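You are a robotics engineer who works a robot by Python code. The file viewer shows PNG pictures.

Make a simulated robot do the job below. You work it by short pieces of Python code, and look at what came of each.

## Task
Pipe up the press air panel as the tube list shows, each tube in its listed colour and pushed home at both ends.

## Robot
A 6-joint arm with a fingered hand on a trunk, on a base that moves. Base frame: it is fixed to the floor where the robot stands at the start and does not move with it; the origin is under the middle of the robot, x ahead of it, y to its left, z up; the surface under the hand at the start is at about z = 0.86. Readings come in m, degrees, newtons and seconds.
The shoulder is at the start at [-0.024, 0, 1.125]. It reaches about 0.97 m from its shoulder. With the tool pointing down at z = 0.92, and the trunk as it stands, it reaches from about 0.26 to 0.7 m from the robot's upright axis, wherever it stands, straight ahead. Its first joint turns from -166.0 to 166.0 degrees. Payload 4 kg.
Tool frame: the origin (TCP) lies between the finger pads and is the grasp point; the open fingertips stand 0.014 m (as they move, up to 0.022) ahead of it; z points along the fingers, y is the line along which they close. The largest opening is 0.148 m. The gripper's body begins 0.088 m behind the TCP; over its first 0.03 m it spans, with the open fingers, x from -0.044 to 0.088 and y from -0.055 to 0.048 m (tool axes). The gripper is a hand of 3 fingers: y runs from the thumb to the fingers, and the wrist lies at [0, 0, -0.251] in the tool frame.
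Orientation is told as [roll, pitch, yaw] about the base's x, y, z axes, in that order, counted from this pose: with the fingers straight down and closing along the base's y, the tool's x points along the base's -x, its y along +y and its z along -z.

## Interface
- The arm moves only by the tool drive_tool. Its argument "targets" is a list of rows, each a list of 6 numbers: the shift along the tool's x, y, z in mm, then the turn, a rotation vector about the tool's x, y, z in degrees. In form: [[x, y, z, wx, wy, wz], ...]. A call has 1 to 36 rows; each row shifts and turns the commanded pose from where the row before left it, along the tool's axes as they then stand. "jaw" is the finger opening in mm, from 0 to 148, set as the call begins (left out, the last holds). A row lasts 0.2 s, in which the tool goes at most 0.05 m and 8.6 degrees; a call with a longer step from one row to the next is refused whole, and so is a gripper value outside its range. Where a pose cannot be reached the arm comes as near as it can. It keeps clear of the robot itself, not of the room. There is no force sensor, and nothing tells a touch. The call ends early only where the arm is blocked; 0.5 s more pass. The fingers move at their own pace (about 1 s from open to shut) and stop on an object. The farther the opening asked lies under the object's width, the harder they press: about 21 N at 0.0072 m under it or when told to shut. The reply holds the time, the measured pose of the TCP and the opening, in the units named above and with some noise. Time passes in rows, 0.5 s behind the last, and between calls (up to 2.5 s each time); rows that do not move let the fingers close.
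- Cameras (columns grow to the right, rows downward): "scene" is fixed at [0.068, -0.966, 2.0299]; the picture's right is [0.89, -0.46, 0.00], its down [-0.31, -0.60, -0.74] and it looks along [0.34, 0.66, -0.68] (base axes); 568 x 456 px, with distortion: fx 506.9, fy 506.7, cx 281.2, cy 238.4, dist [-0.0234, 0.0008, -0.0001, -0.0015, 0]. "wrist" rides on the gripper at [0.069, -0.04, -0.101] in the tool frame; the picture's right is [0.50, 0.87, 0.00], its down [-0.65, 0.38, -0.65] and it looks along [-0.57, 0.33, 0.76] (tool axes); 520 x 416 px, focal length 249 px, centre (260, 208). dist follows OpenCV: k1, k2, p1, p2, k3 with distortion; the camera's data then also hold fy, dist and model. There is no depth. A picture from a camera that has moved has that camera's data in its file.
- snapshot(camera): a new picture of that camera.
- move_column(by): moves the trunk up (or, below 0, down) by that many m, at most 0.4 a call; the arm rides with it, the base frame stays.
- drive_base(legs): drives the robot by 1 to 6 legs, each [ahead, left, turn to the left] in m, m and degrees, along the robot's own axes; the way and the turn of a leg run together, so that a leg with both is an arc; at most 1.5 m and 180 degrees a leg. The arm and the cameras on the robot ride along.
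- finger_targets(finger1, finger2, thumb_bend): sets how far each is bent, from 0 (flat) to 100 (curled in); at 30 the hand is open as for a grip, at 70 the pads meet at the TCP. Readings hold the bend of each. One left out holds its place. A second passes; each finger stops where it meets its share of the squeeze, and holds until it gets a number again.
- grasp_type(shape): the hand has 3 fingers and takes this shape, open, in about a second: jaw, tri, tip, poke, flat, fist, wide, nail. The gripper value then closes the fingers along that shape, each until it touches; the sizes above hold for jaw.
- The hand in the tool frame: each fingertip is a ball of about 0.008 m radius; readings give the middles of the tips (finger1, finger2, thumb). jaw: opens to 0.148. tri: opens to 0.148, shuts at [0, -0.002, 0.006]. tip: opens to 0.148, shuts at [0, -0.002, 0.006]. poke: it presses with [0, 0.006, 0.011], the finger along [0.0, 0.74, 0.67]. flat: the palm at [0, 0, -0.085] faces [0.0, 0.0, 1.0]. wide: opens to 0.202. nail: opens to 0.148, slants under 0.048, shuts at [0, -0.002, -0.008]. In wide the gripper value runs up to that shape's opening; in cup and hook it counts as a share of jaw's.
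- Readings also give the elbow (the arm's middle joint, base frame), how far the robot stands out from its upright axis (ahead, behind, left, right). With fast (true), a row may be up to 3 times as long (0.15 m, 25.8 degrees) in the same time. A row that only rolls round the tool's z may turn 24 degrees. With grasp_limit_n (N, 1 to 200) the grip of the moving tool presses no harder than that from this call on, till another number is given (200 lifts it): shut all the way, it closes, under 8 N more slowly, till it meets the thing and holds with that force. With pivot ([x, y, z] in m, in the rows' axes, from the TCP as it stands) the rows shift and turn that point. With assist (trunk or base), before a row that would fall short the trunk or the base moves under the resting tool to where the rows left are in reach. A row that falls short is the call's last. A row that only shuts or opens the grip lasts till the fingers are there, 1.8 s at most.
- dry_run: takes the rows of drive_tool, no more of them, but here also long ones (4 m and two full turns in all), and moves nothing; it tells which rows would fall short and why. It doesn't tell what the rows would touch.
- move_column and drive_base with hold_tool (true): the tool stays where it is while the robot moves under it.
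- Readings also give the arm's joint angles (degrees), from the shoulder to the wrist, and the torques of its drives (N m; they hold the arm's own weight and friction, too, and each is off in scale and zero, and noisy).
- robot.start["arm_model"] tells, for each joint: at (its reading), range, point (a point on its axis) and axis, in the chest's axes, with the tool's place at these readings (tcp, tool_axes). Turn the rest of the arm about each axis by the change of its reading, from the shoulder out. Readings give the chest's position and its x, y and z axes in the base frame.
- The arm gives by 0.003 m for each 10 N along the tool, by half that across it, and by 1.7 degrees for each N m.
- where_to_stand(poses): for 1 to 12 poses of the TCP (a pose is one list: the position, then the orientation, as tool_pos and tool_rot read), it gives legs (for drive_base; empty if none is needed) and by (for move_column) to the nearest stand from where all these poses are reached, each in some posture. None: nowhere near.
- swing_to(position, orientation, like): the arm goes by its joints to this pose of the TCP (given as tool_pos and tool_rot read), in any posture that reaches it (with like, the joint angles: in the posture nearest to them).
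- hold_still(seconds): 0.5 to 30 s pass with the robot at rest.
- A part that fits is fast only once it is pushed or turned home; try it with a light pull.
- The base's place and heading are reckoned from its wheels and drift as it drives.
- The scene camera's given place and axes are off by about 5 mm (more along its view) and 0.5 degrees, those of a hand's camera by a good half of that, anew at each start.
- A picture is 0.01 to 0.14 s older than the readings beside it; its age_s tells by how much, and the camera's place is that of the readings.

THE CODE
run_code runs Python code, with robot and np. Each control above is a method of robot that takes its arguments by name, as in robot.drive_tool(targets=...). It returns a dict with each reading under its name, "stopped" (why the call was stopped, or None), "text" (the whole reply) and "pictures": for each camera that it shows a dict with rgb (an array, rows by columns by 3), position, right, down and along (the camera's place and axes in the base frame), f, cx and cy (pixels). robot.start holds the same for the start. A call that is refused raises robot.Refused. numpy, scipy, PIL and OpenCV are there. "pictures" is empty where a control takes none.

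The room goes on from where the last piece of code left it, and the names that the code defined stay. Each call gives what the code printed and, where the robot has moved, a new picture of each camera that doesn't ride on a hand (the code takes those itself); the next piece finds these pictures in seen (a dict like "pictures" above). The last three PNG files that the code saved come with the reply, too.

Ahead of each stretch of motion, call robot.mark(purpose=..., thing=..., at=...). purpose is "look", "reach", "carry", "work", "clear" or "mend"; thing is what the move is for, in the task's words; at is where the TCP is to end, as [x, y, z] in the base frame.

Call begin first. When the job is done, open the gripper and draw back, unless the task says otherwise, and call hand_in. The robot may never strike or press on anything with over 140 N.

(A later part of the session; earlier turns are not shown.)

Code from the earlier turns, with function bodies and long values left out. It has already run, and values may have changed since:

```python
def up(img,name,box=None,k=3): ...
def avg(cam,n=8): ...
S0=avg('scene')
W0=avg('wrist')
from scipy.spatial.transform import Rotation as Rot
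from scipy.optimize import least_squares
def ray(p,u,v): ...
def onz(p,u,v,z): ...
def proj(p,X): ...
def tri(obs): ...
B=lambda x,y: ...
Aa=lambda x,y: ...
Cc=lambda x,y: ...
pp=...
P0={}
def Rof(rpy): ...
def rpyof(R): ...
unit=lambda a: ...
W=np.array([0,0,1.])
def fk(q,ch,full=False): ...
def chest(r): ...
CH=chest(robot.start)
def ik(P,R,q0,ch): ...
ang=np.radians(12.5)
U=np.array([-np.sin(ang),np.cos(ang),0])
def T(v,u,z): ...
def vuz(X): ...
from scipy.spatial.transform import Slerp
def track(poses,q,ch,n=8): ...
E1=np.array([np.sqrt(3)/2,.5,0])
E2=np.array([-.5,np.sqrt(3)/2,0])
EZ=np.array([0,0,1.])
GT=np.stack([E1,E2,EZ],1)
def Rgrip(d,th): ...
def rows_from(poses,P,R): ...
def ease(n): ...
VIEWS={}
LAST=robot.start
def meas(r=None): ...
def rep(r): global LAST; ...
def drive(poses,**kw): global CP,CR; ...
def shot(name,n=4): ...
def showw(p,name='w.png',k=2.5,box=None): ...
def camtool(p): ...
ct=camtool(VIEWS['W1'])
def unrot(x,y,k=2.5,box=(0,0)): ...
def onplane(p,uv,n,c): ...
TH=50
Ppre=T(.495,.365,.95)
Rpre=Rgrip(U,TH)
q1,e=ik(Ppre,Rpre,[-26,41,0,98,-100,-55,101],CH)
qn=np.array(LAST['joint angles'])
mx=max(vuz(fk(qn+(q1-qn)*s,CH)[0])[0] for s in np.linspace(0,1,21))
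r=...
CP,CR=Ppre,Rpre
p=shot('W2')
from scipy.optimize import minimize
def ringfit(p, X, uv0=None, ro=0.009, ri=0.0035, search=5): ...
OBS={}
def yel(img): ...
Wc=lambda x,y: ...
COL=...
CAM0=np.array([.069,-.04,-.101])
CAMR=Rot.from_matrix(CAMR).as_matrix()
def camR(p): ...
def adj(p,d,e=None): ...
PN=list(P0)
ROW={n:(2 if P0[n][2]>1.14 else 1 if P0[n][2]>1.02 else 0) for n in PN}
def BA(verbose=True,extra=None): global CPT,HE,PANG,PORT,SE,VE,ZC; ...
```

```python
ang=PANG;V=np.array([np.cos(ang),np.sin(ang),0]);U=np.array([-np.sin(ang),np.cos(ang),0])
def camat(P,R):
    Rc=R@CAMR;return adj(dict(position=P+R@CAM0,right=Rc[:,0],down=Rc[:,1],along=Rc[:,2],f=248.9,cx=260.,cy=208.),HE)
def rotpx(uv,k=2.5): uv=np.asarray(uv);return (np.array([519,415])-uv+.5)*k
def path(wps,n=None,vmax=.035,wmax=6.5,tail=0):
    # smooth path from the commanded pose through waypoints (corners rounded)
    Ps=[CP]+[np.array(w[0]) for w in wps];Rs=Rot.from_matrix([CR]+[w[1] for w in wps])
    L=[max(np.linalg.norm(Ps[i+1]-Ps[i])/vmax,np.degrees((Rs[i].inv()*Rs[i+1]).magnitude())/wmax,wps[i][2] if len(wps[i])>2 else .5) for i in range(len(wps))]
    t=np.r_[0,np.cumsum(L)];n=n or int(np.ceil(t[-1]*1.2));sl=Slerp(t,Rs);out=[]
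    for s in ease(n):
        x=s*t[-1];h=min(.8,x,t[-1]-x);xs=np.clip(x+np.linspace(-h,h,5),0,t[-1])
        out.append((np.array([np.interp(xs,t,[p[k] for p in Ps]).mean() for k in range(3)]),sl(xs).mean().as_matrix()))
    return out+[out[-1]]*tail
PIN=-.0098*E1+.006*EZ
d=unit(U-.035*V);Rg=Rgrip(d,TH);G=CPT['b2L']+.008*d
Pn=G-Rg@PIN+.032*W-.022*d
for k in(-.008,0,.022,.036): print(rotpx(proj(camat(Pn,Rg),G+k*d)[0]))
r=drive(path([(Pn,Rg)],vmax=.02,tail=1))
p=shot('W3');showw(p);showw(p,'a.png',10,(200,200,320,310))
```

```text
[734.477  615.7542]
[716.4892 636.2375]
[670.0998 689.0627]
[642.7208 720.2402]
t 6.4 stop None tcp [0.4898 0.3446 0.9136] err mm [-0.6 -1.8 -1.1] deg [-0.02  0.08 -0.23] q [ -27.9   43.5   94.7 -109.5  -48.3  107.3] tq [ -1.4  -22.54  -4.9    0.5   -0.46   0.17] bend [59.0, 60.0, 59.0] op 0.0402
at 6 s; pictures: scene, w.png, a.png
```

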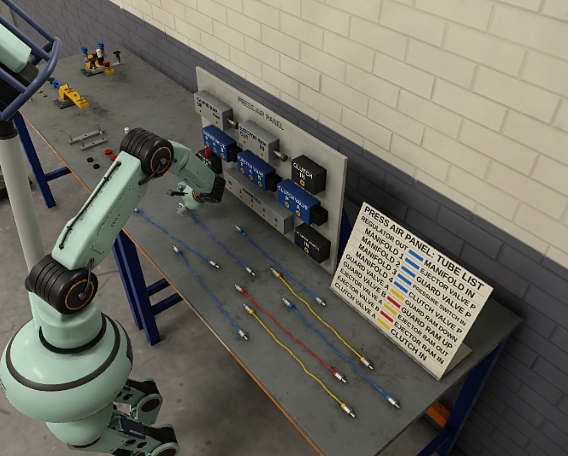

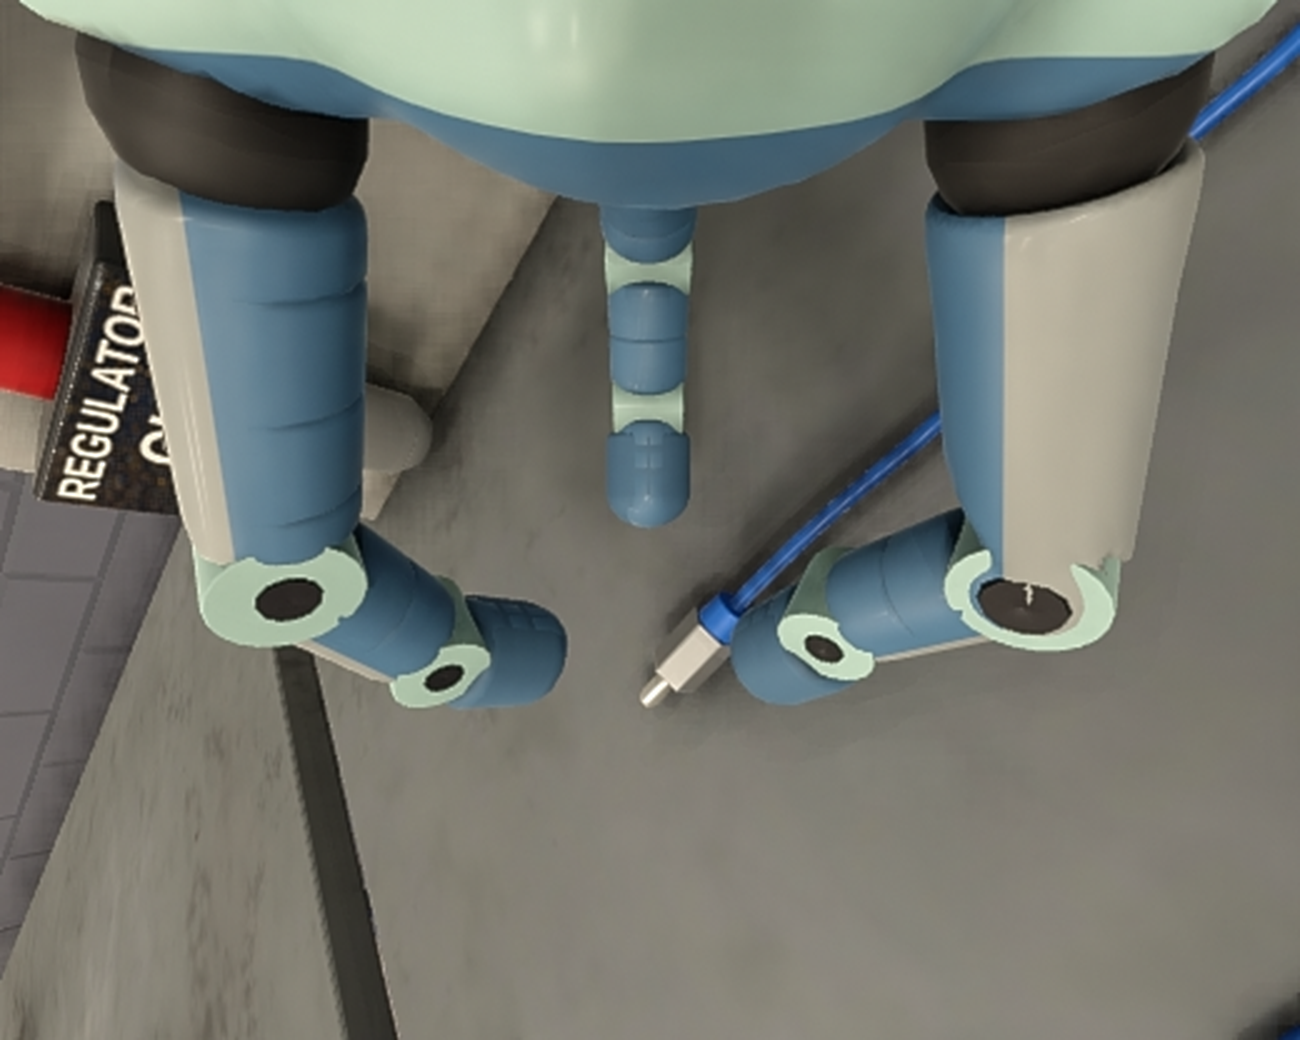

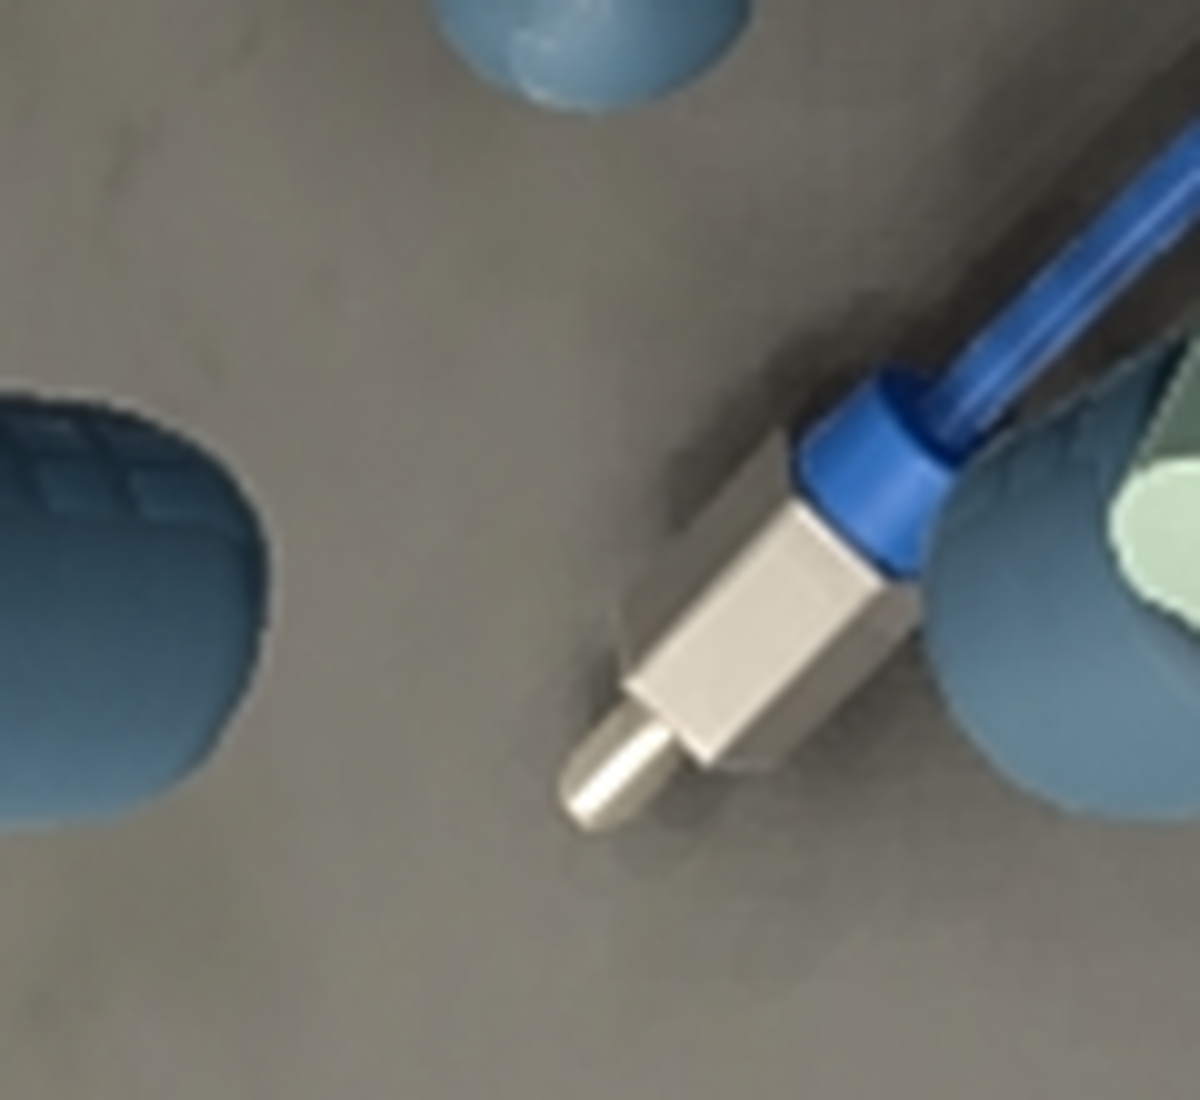

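```python
def cam(name): return adj(VIEWS[name],HE,VE.get(name))
c3=cam('W3')
u10=lambda x,y:np.array(unrot(x,y,10,(200,200)))
# plug frame: origin = middle of the body's front face, a = toward the tip, l = left, n = up
def frame(d,roll=0):
    a=unit(d);l=unit(np.cross(W,a));n=np.cross(a,l);c,s=np.cos(roll),np.sin(roll);return np.stack([a,c*l+s*n,-s*l+c*n],1)
pts=[(1,-.5,.866,(795,497)),(1,.5,.866,(886,581)),(0,-.5,.866,(623,684)),(0,.5,.866,(707,767)),(1,-1,0,(784,428)),(0,1,0,(770,768)),(0,-1,0,(612,610))]
def f(x):
    F=frame([np.cos(x[2]),np.sin(x[2]),0],x[5]);O=np.array([x[0],x[1],ZC])
    return np.concatenate([proj(c3,O+F@np.array([-k*x[4],a*x[3],b*x[3]]))[0]-u10(*xy) for k,a,b,xy in pts])
s=least_squares(f,[*(G+.022*d)[:2],np.radians(103),.009,.022,0],x_scale=.001);print(s.x,np.degrees(s.x[2]-ang),s.fun)
O=np.array([s.x[0],s.x[1],ZC]);F=frame([np.cos(s.x[2]),np.sin(s.x[2]),0],s.x[5]);print(vuz(O))
for n,xy in(('tip',(578,810)),('stemL',(560,783)),('stemL2',(632,700)),('stemR',(612,826)),('stemR2',(682,752)),('collarrearL',(893,368)),('collarfrontL',(797,450)),('tubeL',(1050,275)),('tubeR',(1095,325)),('tubestart',(945,425))):
    print(n,(onz(c3,*u10(*xy),ZC)-O)@F)
print(vuz(c3['position']))
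```

```text
[ 0.4012  0.4778  1.7742  0.0076  0.0196 -0.4735] 89.49603072757824 [-0.1477 -0.1716  0.2046 -0.0047  0.2549 -0.3394  0.4314 -0.033  -0.0072  0.2339 -0.4472  0.373  -0.3188 -0.0437]
[0.4928 0.3826 0.8713]
tip [0.0142 0.     0.    ]
stemL [ 0.0144 -0.0022 -0.0011]
stemL2 [ 0.0052 -0.0025 -0.0013]
stemR [0.0122 0.0025 0.0013]
stemR2 [0.0037 0.0024 0.0012]
collarrearL [-0.0271 -0.0049 -0.0025]
collarfrontL [-0.0175 -0.0059 -0.003 ]
tubeL [-0.04   -0.0016 -0.0008]
tubeR [-0.0403  0.0025  0.0013]
tubestart [-0.0277  0.0001  0.    ]
[0.428  0.2887 1.0098]
at 6 s; pictures: none, as the robot has not moved
```

```python
def fing(**k):
    r=robot.finger_targets(**k);rep(r);print('tips',[list(np.round(np.array(t)@GT*1000,1)) for t in r['fingertips']]);return r
r=fing(finger1=92,finger2=62,thumb_bend=62);print(r['text'])
p=shot('W4');showw(p)
```

```text
t 7.7 stop None tcp [0.49   0.3447 0.9138] err mm [-0.5 -1.8 -0.9] deg [-0.02  0.08 -0.23] q [ -27.9   43.5   94.7 -109.6  -48.2  107.4] tq [ -1.4  -21.81  -5.3    0.52  -0.51   0.16] bend [84.0, 62.0, 62.0] op 0.0148
tips [[np.float64(-9.3), np.float64(0.5), np.float64(-17.6)], [np.float64(-11.3), np.float64(20.8), np.float64(5.7)], [np.float64(-11.4), np.float64(-19.7), np.float64(6.1)]]
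time: 7.7
tool_pos: [0.4064, 0.4401, 0.9138]
tool_rot: [30.7, 41.6, -34.2]
opening: 0.0148
shape: fingers
bend: [84.0, 62.0, 62.0]
fingertips: [[-0.0083, -0.0042, -0.0176], [-0.0202, 0.0123, 0.0057], [0.0, -0.0228, 0.0061]]
joint angles: [-27.9, 43.5, 0.0, 94.7, -109.6, -48.2, 107.4]
joint torques: [-1.4, -21.81, -0.95, -5.3, 0.52, -0.51, 0.16]
elbow: [0.2589, 0.1344, 1.3338]
trunk travel left (down, up): [-0.275, 0.042]
robot x, y, heading: [0.001, 0.002, -0.1]
stands out: [0.514, 0.278, 0.456, 0.26]
chest position: [-0.0545, 0.0002, 1.1298]
chest axes: [[0.9912, 0.0, -0.1322], [0.0, 1.0, 0.0], [0.1322, 0.0, 0.9912]]
at 8 s; pictures: scene, w.png
```

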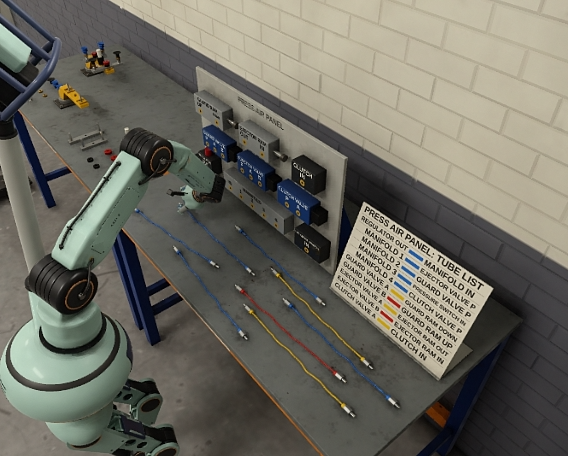

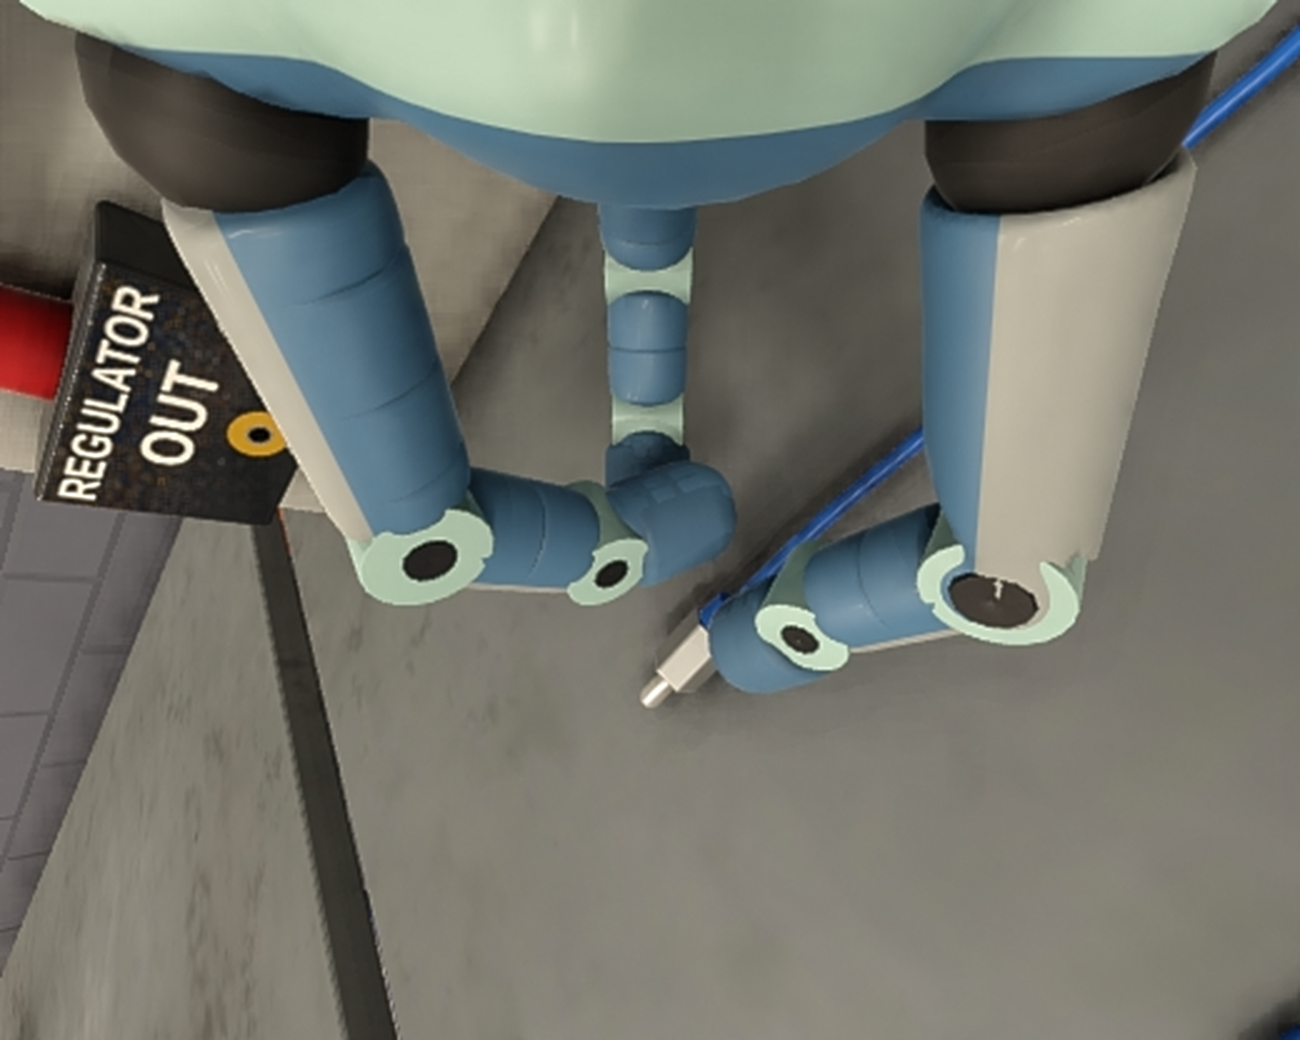

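```python
OBS['W4','RO']=ringfit(VIEWS['W4'],PORT['RO'],unrot(260,436),search=1)[0];print(OBS['W4','RO']-unrot(260,436),proj(cam('W4'),PORT['RO']))
OBS['W4','RO']=np.array(unrot(260,436))
BA()
ctool=camat(np.zeros(3),np.eye(3))
for n,xy,w in(('PIP',(429,560),.0095),('DIP',(611,573),.009),('PIP59',(288,600),.0095),('DIP59',(444,678),.009),('tip59',(519,651),0),('tip84',(688,513),0)):
    print(n,onplane(ctool,unrot(*xy),E2,-w)@GT)
c3=cam('W3');s=least_squares(f,s.x,x_scale=.001);O=np.array([s.x[0],s.x[1],ZC]);d=np.array([np.cos(s.x[2]),np.sin(s.x[2]),0]);print(s.x,vuz(O))
Rg=Rgrip(d,TH)
PINO=-.0114*E1+.006*EZ
ERR=meas()[0]-CP
Pg=O-.013*d-Rg@PIN;Pg[2]=ZC+.002-(Rg@PINO)[2]
print(vuz(Pg),vuz(Pg-CP))
r=drive(path([(Pg-ERR+.012*W,Rg,1.5),(Pg-ERR,Rg,2)],tail=1))
p=shot('W5');showw(p);showw(p,'a.png',10,(200,180,320,290))
```

```text
[1.1279 0.4331] [[416.0231 240.5993]]
S GP [0.4058 0.9995]
S GA [-0.0992 -0.6948]
S GB [-0.2437 -0.6195]
W0 y1L [-0.1599 -1.0089]
W0 b4L [-1.149   0.6069]
cost 22.880917569317884 HE [ 0.0008  0.0038  0.0002 -0.007   0.0019  0.0002] [0.0021 0.0019 0.0017 0.0035 0.003  0.0029] 
SE [ 0.0013  0.0017 -0.0039 -0.0038  0.001  -0.0003] zc 0.870898889968034 0.0020738242005504974 ang 12.139962947623747 0.231010611199773 c 0.6373292626868908 0.0017489087088315251 [0.9424 1.062  1.1822] [0.0019 0.0017 0.0015]
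W0 [-0.0001  0.0001 -0.      0.0001 -0.0004 -0.0001]
W1 [ 0.      0.0002  0.0001  0.0002 -0.0005  0.0008]
W2 [ 0.0002 -0.0004 -0.0003 -0.0006  0.0002 -0.0006]
W4 [-0.0001  0.0001  0.0001  0.0002 -0.      0.0003]
PIP [ 0.039  -0.0095 -0.0394]
DIP [ 0.0133 -0.009  -0.0184]
PIP59 [ 0.0551 -0.0095 -0.0422]
DIP59 [ 0.0442 -0.009  -0.0109]
tip59 [ 0.0305 -0.      0.0065]
tip84 [-0.0081 -0.     -0.0129]
[ 0.4011  0.4781  1.774   0.0076  0.0196 -0.4734] [0.4928 0.383  0.8709]
[0.4927 0.3717 0.8855] [ 0.0023  0.0252 -0.0292]
t 9.1 stop None tcp [0.4927 0.3731 0.8882] err mm [-0.5 -0.3  1.8] deg [-0.19  0.12  0.12] q [ -30.7   47.2   92.9 -104.7  -44.7  105.9] tq [ -0.96 -21.92  -4.72   0.58  -0.49   0.1 ] bend [92.0, 62.0, 63.0] op 0.0186
at 9 s; pictures: scene, w.png, a.png
```

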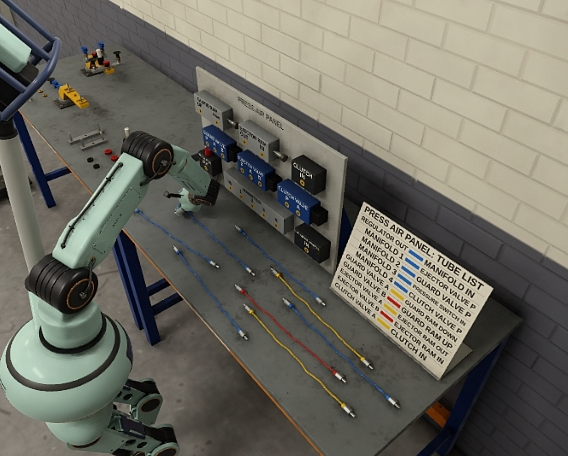

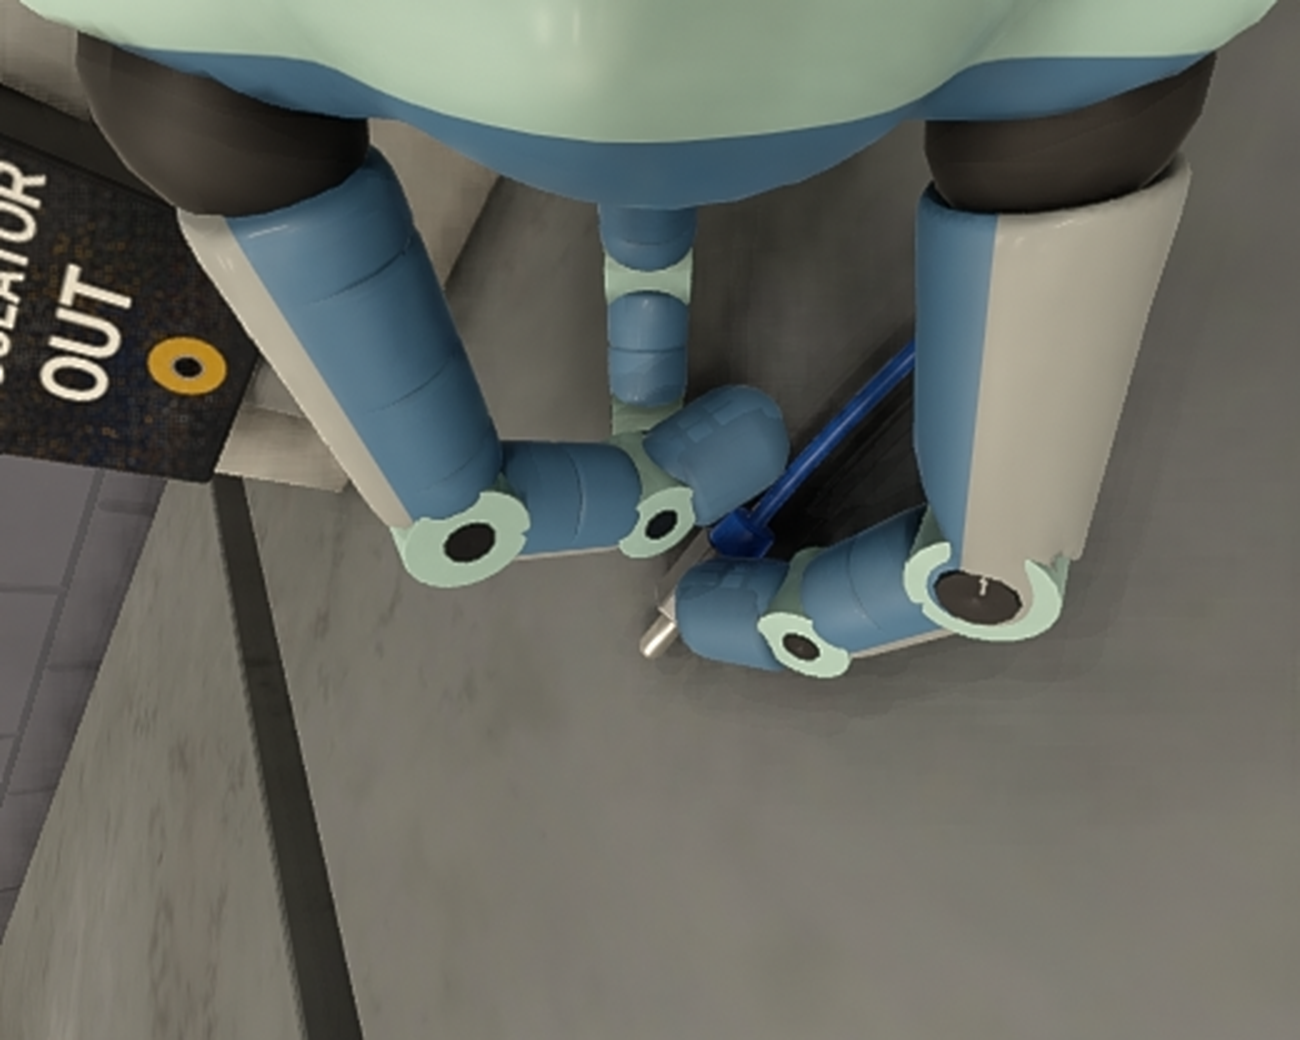

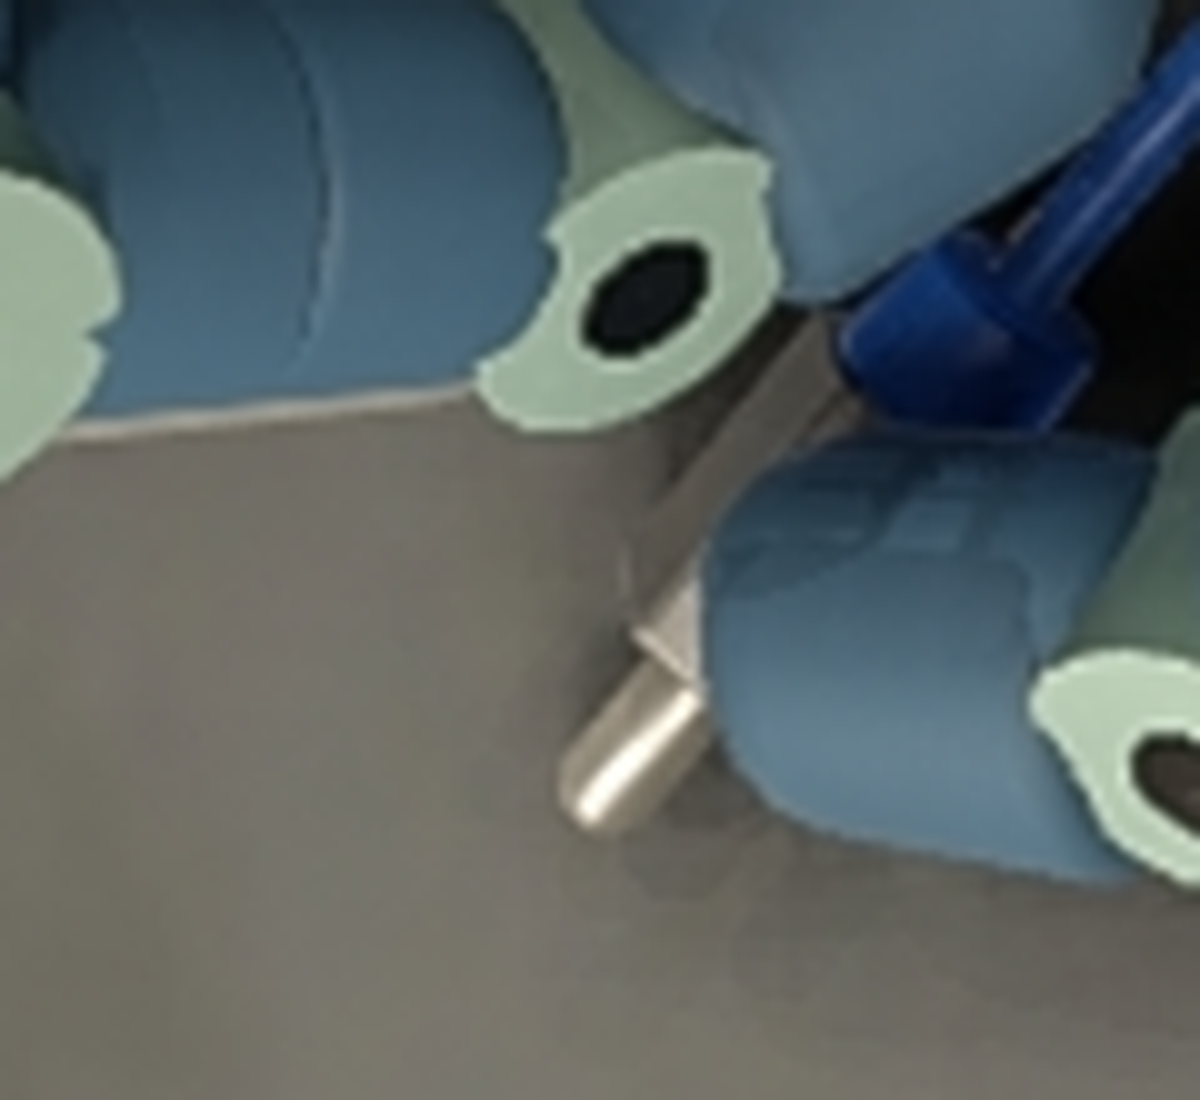

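```python
def tipsw(r=None):
    r=r or LAST;P,R=meas(r);return np.array([P+R@np.array(t) for t in r['fingertips']])
print(np.round(np.array(LAST['fingertips'])@GT*1000,1));print(vuz(tipsw()));print(vuz(O))
OBS['W5','RO']=ringfit(VIEWS['W5'],PORT['RO'],unrot(187,367),search=1)[0];print(OBS['W5','RO']-unrot(187,367),proj(cam('W5'),PORT['RO']),OBS['W5','RO'])
c5=cam('W5');F=frame(d,s.x[5])
for n,X,xy in(('top front',O+F@np.array([0,-.5,.866])*.0076,(632,630)),('tip',O+.014*d,(580,810))):
    print(n,proj(c5,X)[0],unrot(*xy,10,(200,180)))
print(tri([(cam('W3'),*u10(623,684)),(c5,*unrot(632,630,10,(200,180)))]))
S=avg('scene',4);up(S['rgb'],'s.png',(150,160,240,240),12)
```

```text
[[-19.7  -0.1 -30.4]
 [-11.3  20.8   5.7]
 [ -7.3 -12.9  -1.4]]
[[0.4924 0.3372 0.8928]
 [0.5134 0.37   0.8758]
 [0.4798 0.3674 0.8835]]
[0.4928 0.383  0.8709]
[-0.1575  0.2728] [[444.9764 268.5932]] [444.5425 268.9728]
top front [256.9438 172.8915] (256.3, 172.5)
tip [261.5726 155.6609] (261.5, 154.5)
(array([0.4025, 0.4801, 0.8757]), [array([-0.2, -0. ]), array([0.2, 0. ])])
at 9 s; pictures: s.png
```

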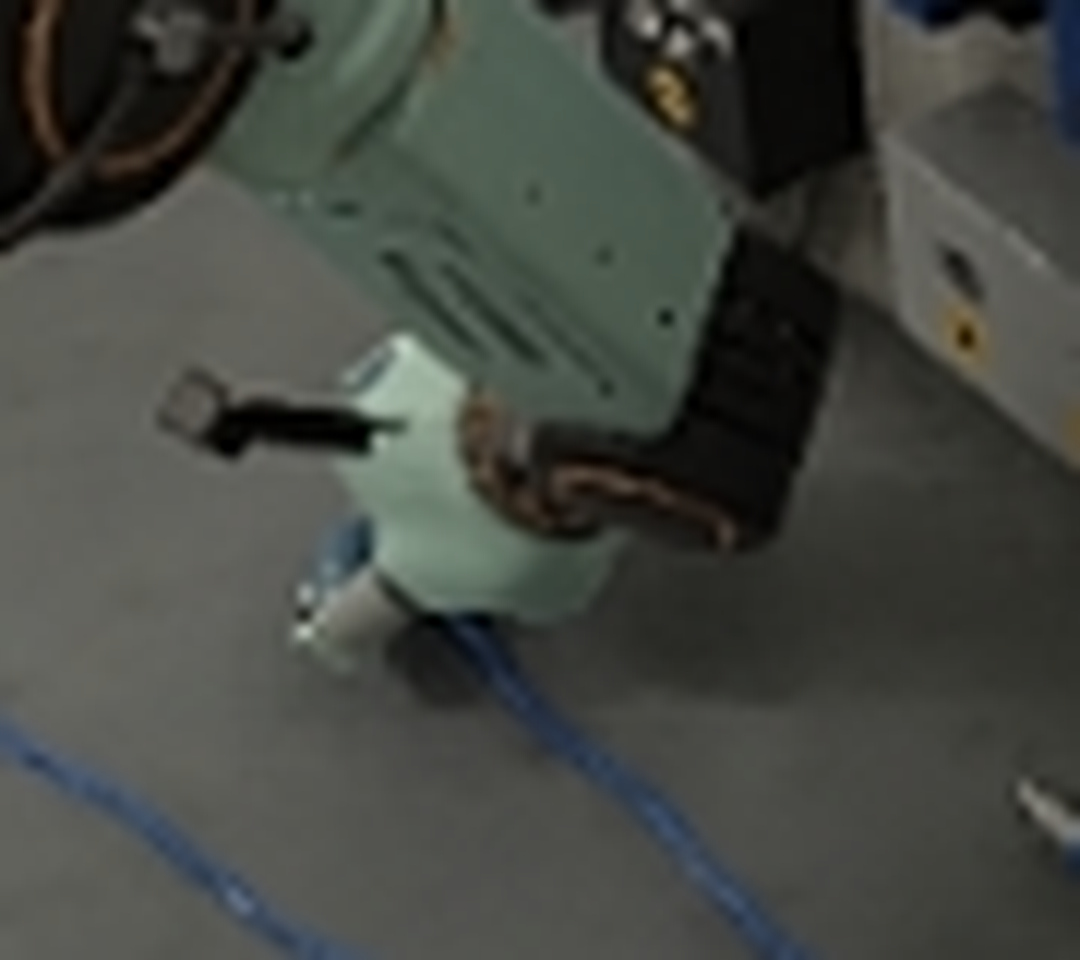

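```python
robot.mark(purpose='mend',thing='blue tube for REGULATOR OUT - MANIFOLD IN',at=[float(x) for x in Pg])
def fing(**k):
    r=robot.finger_targets(**k);rep(r);print('tips',np.round(np.array(r['fingertips'])@GT*1000,1).tolist(),'world',np.round(vuz(tipsw(r)),4).tolist());return r
r=fing(thumb_bend=59)
p=shot('W6');showw(p,'a.png',6,(170,140,400,300))
```

```text
t 10.0 stop None tcp [0.4927 0.3729 0.8882] err mm [-0.6 -0.5  1.8] deg [-0.19  0.12  0.12] q [ -30.6   47.2   93.  -104.6  -44.7  105.9] tq [ -1.57 -22.58  -4.9    0.5   -0.52   0.08] bend [92.0, 62.0, 60.0] op 0.0201
tips [[-19.7, -0.1, -30.4], [-11.3, 20.8, 5.7], [-10.4, -17.2, -1.5]] world [[0.4924, 0.337, 0.8928], [0.5134, 0.3698, 0.8758], [0.4754, 0.3652, 0.8813]]
at 10 s; pictures: scene, a.png
```

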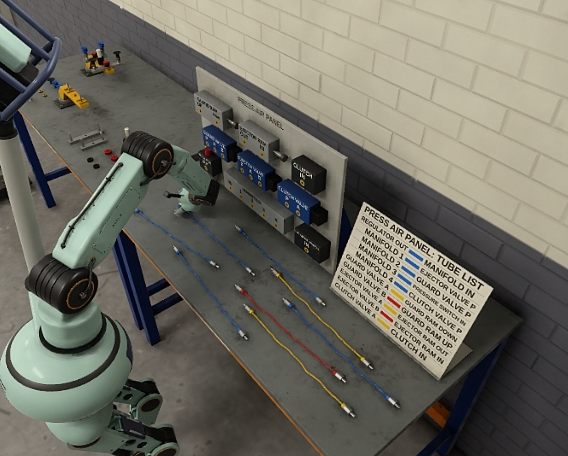

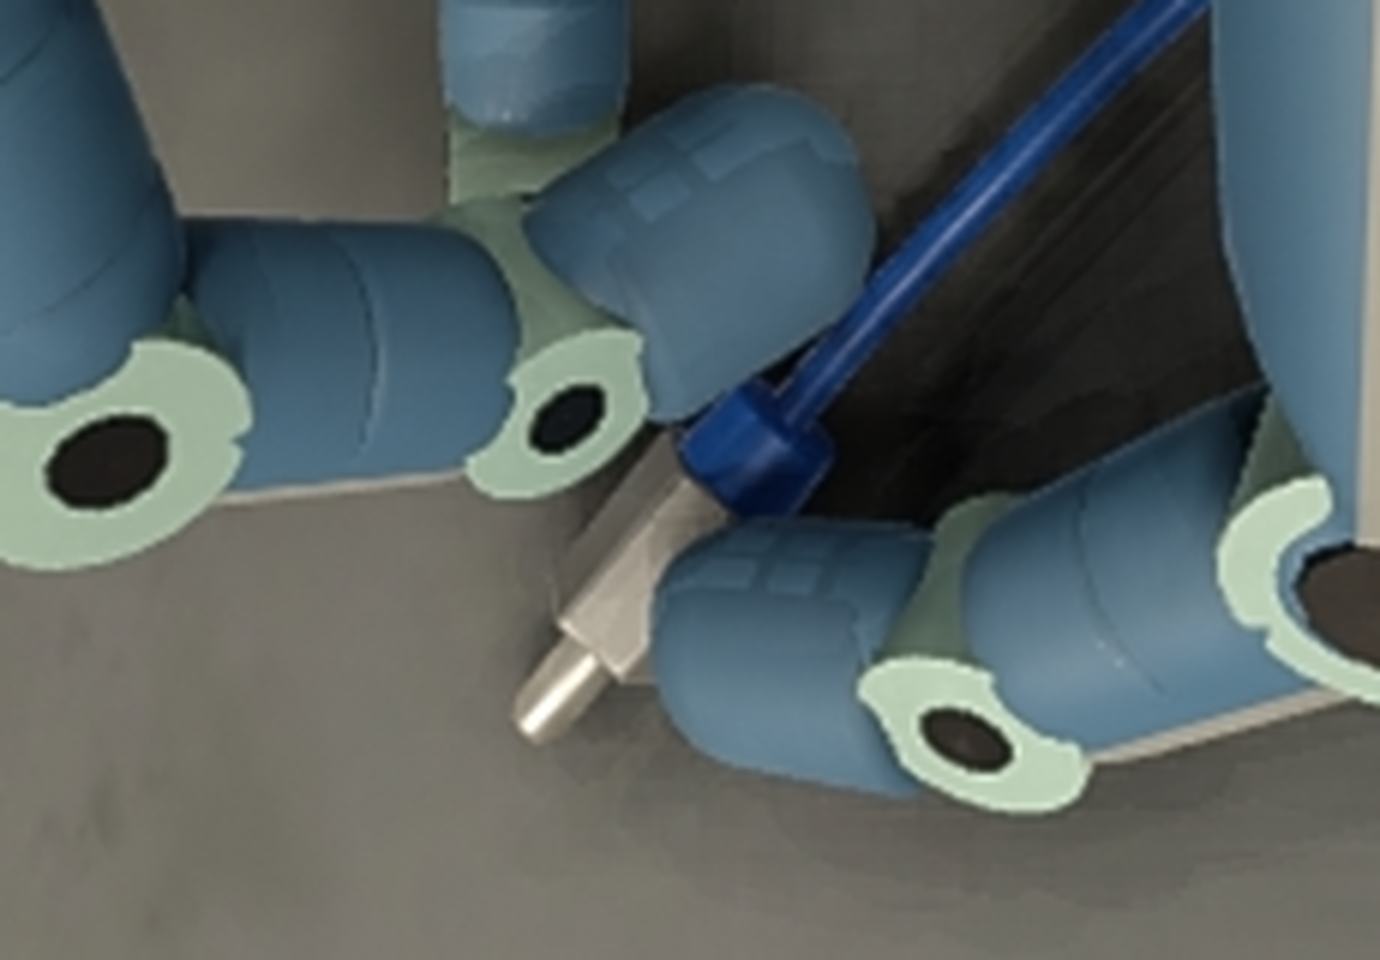

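```python
def tips(): print('tips',np.round(np.array(LAST['fingertips'])@GT*1000,1).tolist(),'world',np.round(vuz(tipsw()),4).tolist())
r=drive([(CP+.008*W,CR)]);tips()
p=shot('W7');showw(p,'a.png',6,(170,140,400,300))
```

```text
t 10.7 stop None tcp [0.4952 0.3729 0.8948] err mm [ 2.  -0.5  0.4] deg [-0.04  0.25  0.12] q [ -30.7   46.3   93.  -105.4  -44.9  107. ] tq [ -1.72 -22.35  -4.6    0.6   -0.41   0.11] bend [92.0, 62.0, 60.0] op 0.0201
tips [[-19.7, -0.1, -30.4], [-11.3, 20.8, 5.7], [-10.4, -17.2, -1.5]] world [[0.4949, 0.337, 0.8993], [0.5159, 0.3698, 0.8824], [0.4779, 0.3652, 0.8879]]
at 11 s; pictures: scene, a.png
```

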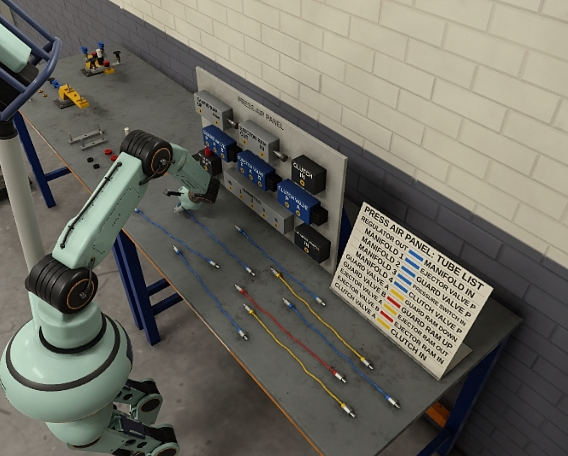

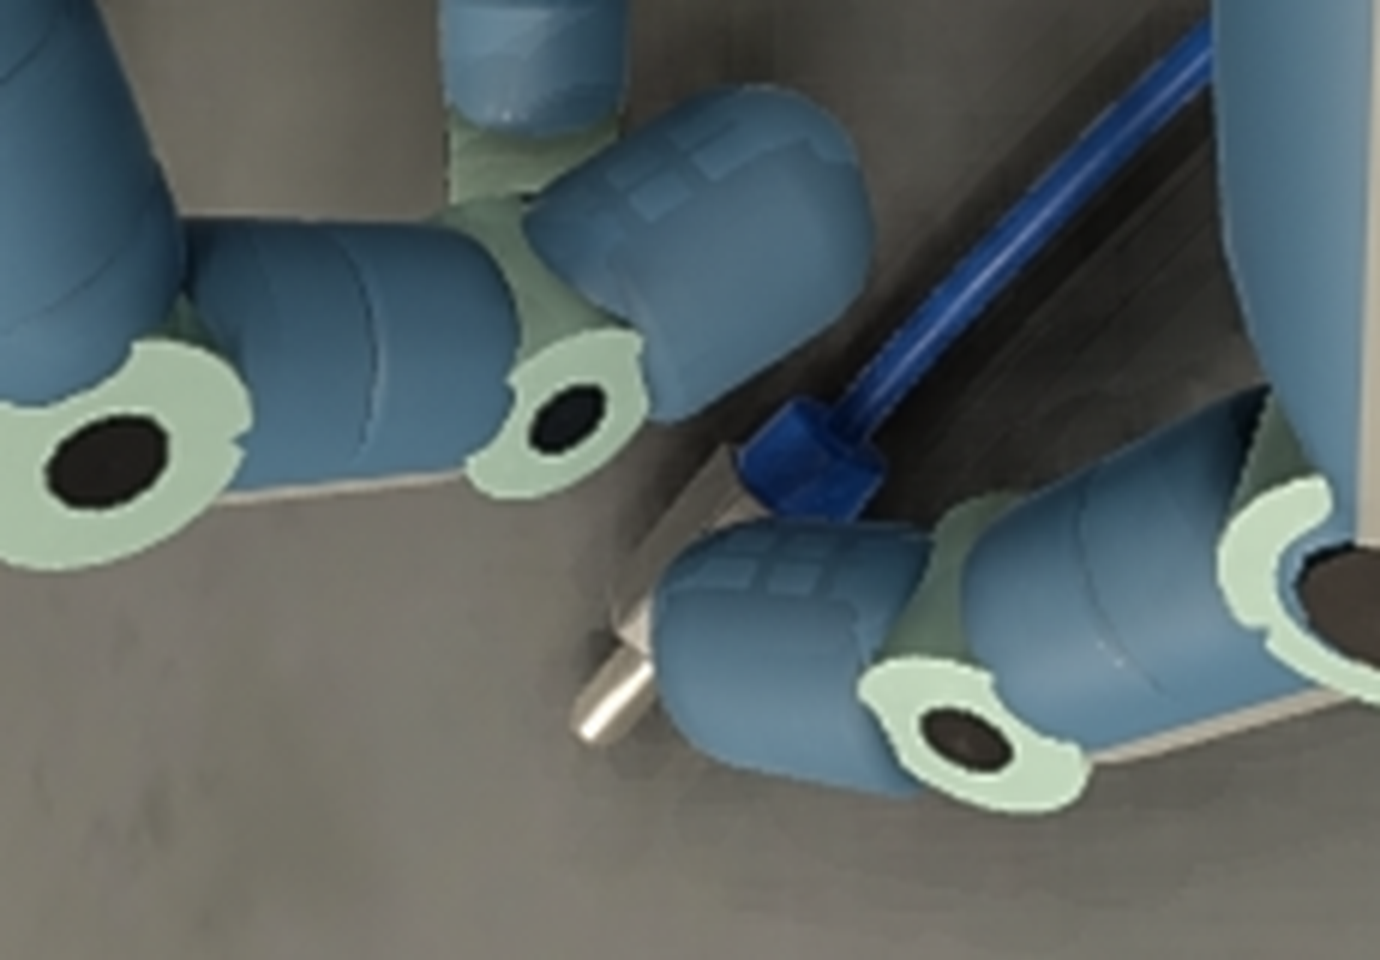

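```python
r=fing(thumb_bend=55)
p=shot('W8');showw(p,'a.png',6,(170,140,400,300))
ETH=np.array([0,-1.,0]);NTH=np.array([1.,0,0])
def thj(xy,w): X=onplane(ctool,xy,NTH,w);return np.array([X@ETH,X[2]])*1000
for n,pip,dip,tip in(('W3',unrot(1024,606),unrot(823,649),(28.4,6.3)),('W4',unrot(993,603),unrot(799,638),(22.8,6.1)),('W5',unrot(978,598),unrot(801,646),(14.8,-1.4)),('W6',unrot(992,608),unrot(966,739,6,(170,140)),(20.1,-1.5))):
    a,b=thj(pip,.0095),thj(dip,.009);c=np.array(tip);print(n,a,b,c,np.linalg.norm(b-a),np.linalg.norm(c-b),np.degrees(np.arctan2(-(b-a)[0],(b-a)[1])),np.degrees(np.arctan2(-(c-b)[0],(c-b)[1])))
```

```text
t 11.6 stop None tcp [0.4953 0.3729 0.8943] err mm [ 2.1 -0.6 -0.1] deg [-0.19  0.12  0.32] q [ -30.7   46.4   93.  -105.4  -44.9  107. ] tq [ -1.36 -22.37  -5.16   0.53  -0.52   0.11] bend [92.0, 62.0, 56.0] op 0.0214
tips [[-19.7, -0.1, -30.4], [-11.3, 20.8, 5.7], [-13.0, -23.2, -2.1]] world [[0.4951, 0.3369, 0.8989], [0.516, 0.3698, 0.8819], [0.472, 0.363, 0.8858]]
W3 [ 55.825  -41.3271] [ 36.9514 -13.7442] [28.4  6.3] 33.42198534438895 21.79210929729743 34.38202181865856 23.104282773693612
W4 [ 52.946 -39.793] [ 32.8539 -13.7101] [22.8  6.1] 32.92425681630313 22.215374375757328 37.60764035102983 26.908420008367504
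W5 [ 51.2624 -39.6228] [ 33.5792 -11.7506] [14.8 -1.4] 33.008423739042264 21.44274739011568 32.39265482515426 61.13755857397263
W6 [ 53.1906 -38.8804] [ 38.1258 -11.8814] [20.1 -1.5] 30.917499813931585 20.801511068069832 29.16058787669098 60.06140141885854
at 12 s; pictures: scene, a.png
```

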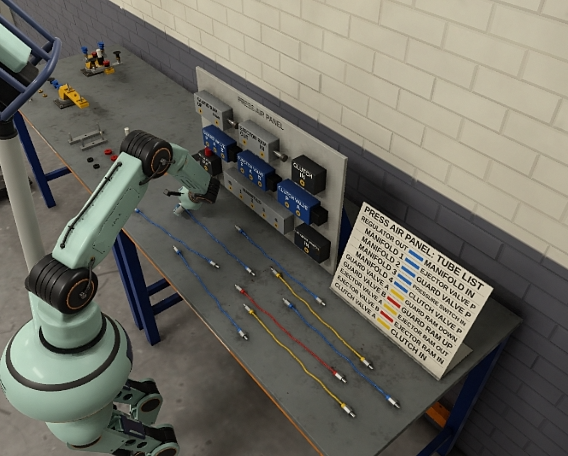

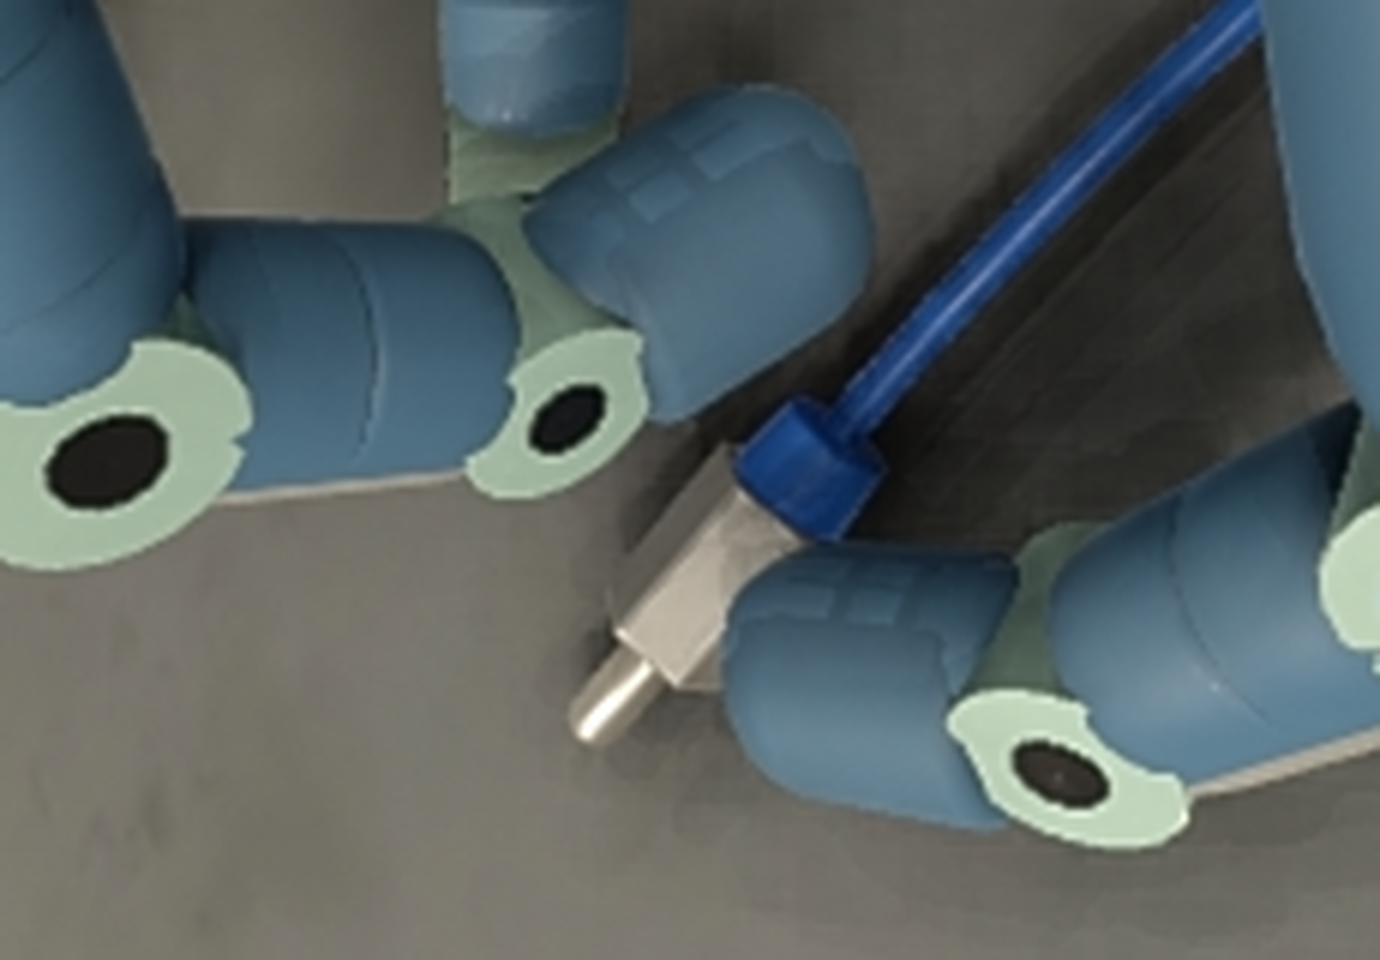

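```python
r=drive([(CP,CR)],jaw=44);tips()
p=shot('W9');showw(p,'a.png',6,(170,140,400,300))
```

```text
t 13.5 stop None tcp [0.4953 0.3728 0.8943] err mm [ 2.1 -0.7 -0.1] deg [-0.06  0.13 -0.05] q [ -30.7   46.4   93.  -105.4  -44.9  107. ] tq [ -1.21 -22.7   -5.29   0.55  -0.51   0.11] bend [59.0, 59.0, 58.0] op 0.0442
tips [[28.9, 0.3, 6.5], [-14.9, 24.8, 5.6], [-15.2, -25.9, 6.6]] world [[0.4958, 0.3963, 0.9122], [0.52, 0.3672, 0.8792], [0.4693, 0.3683, 0.8785]]
at 13 s; pictures: scene, a.png
```

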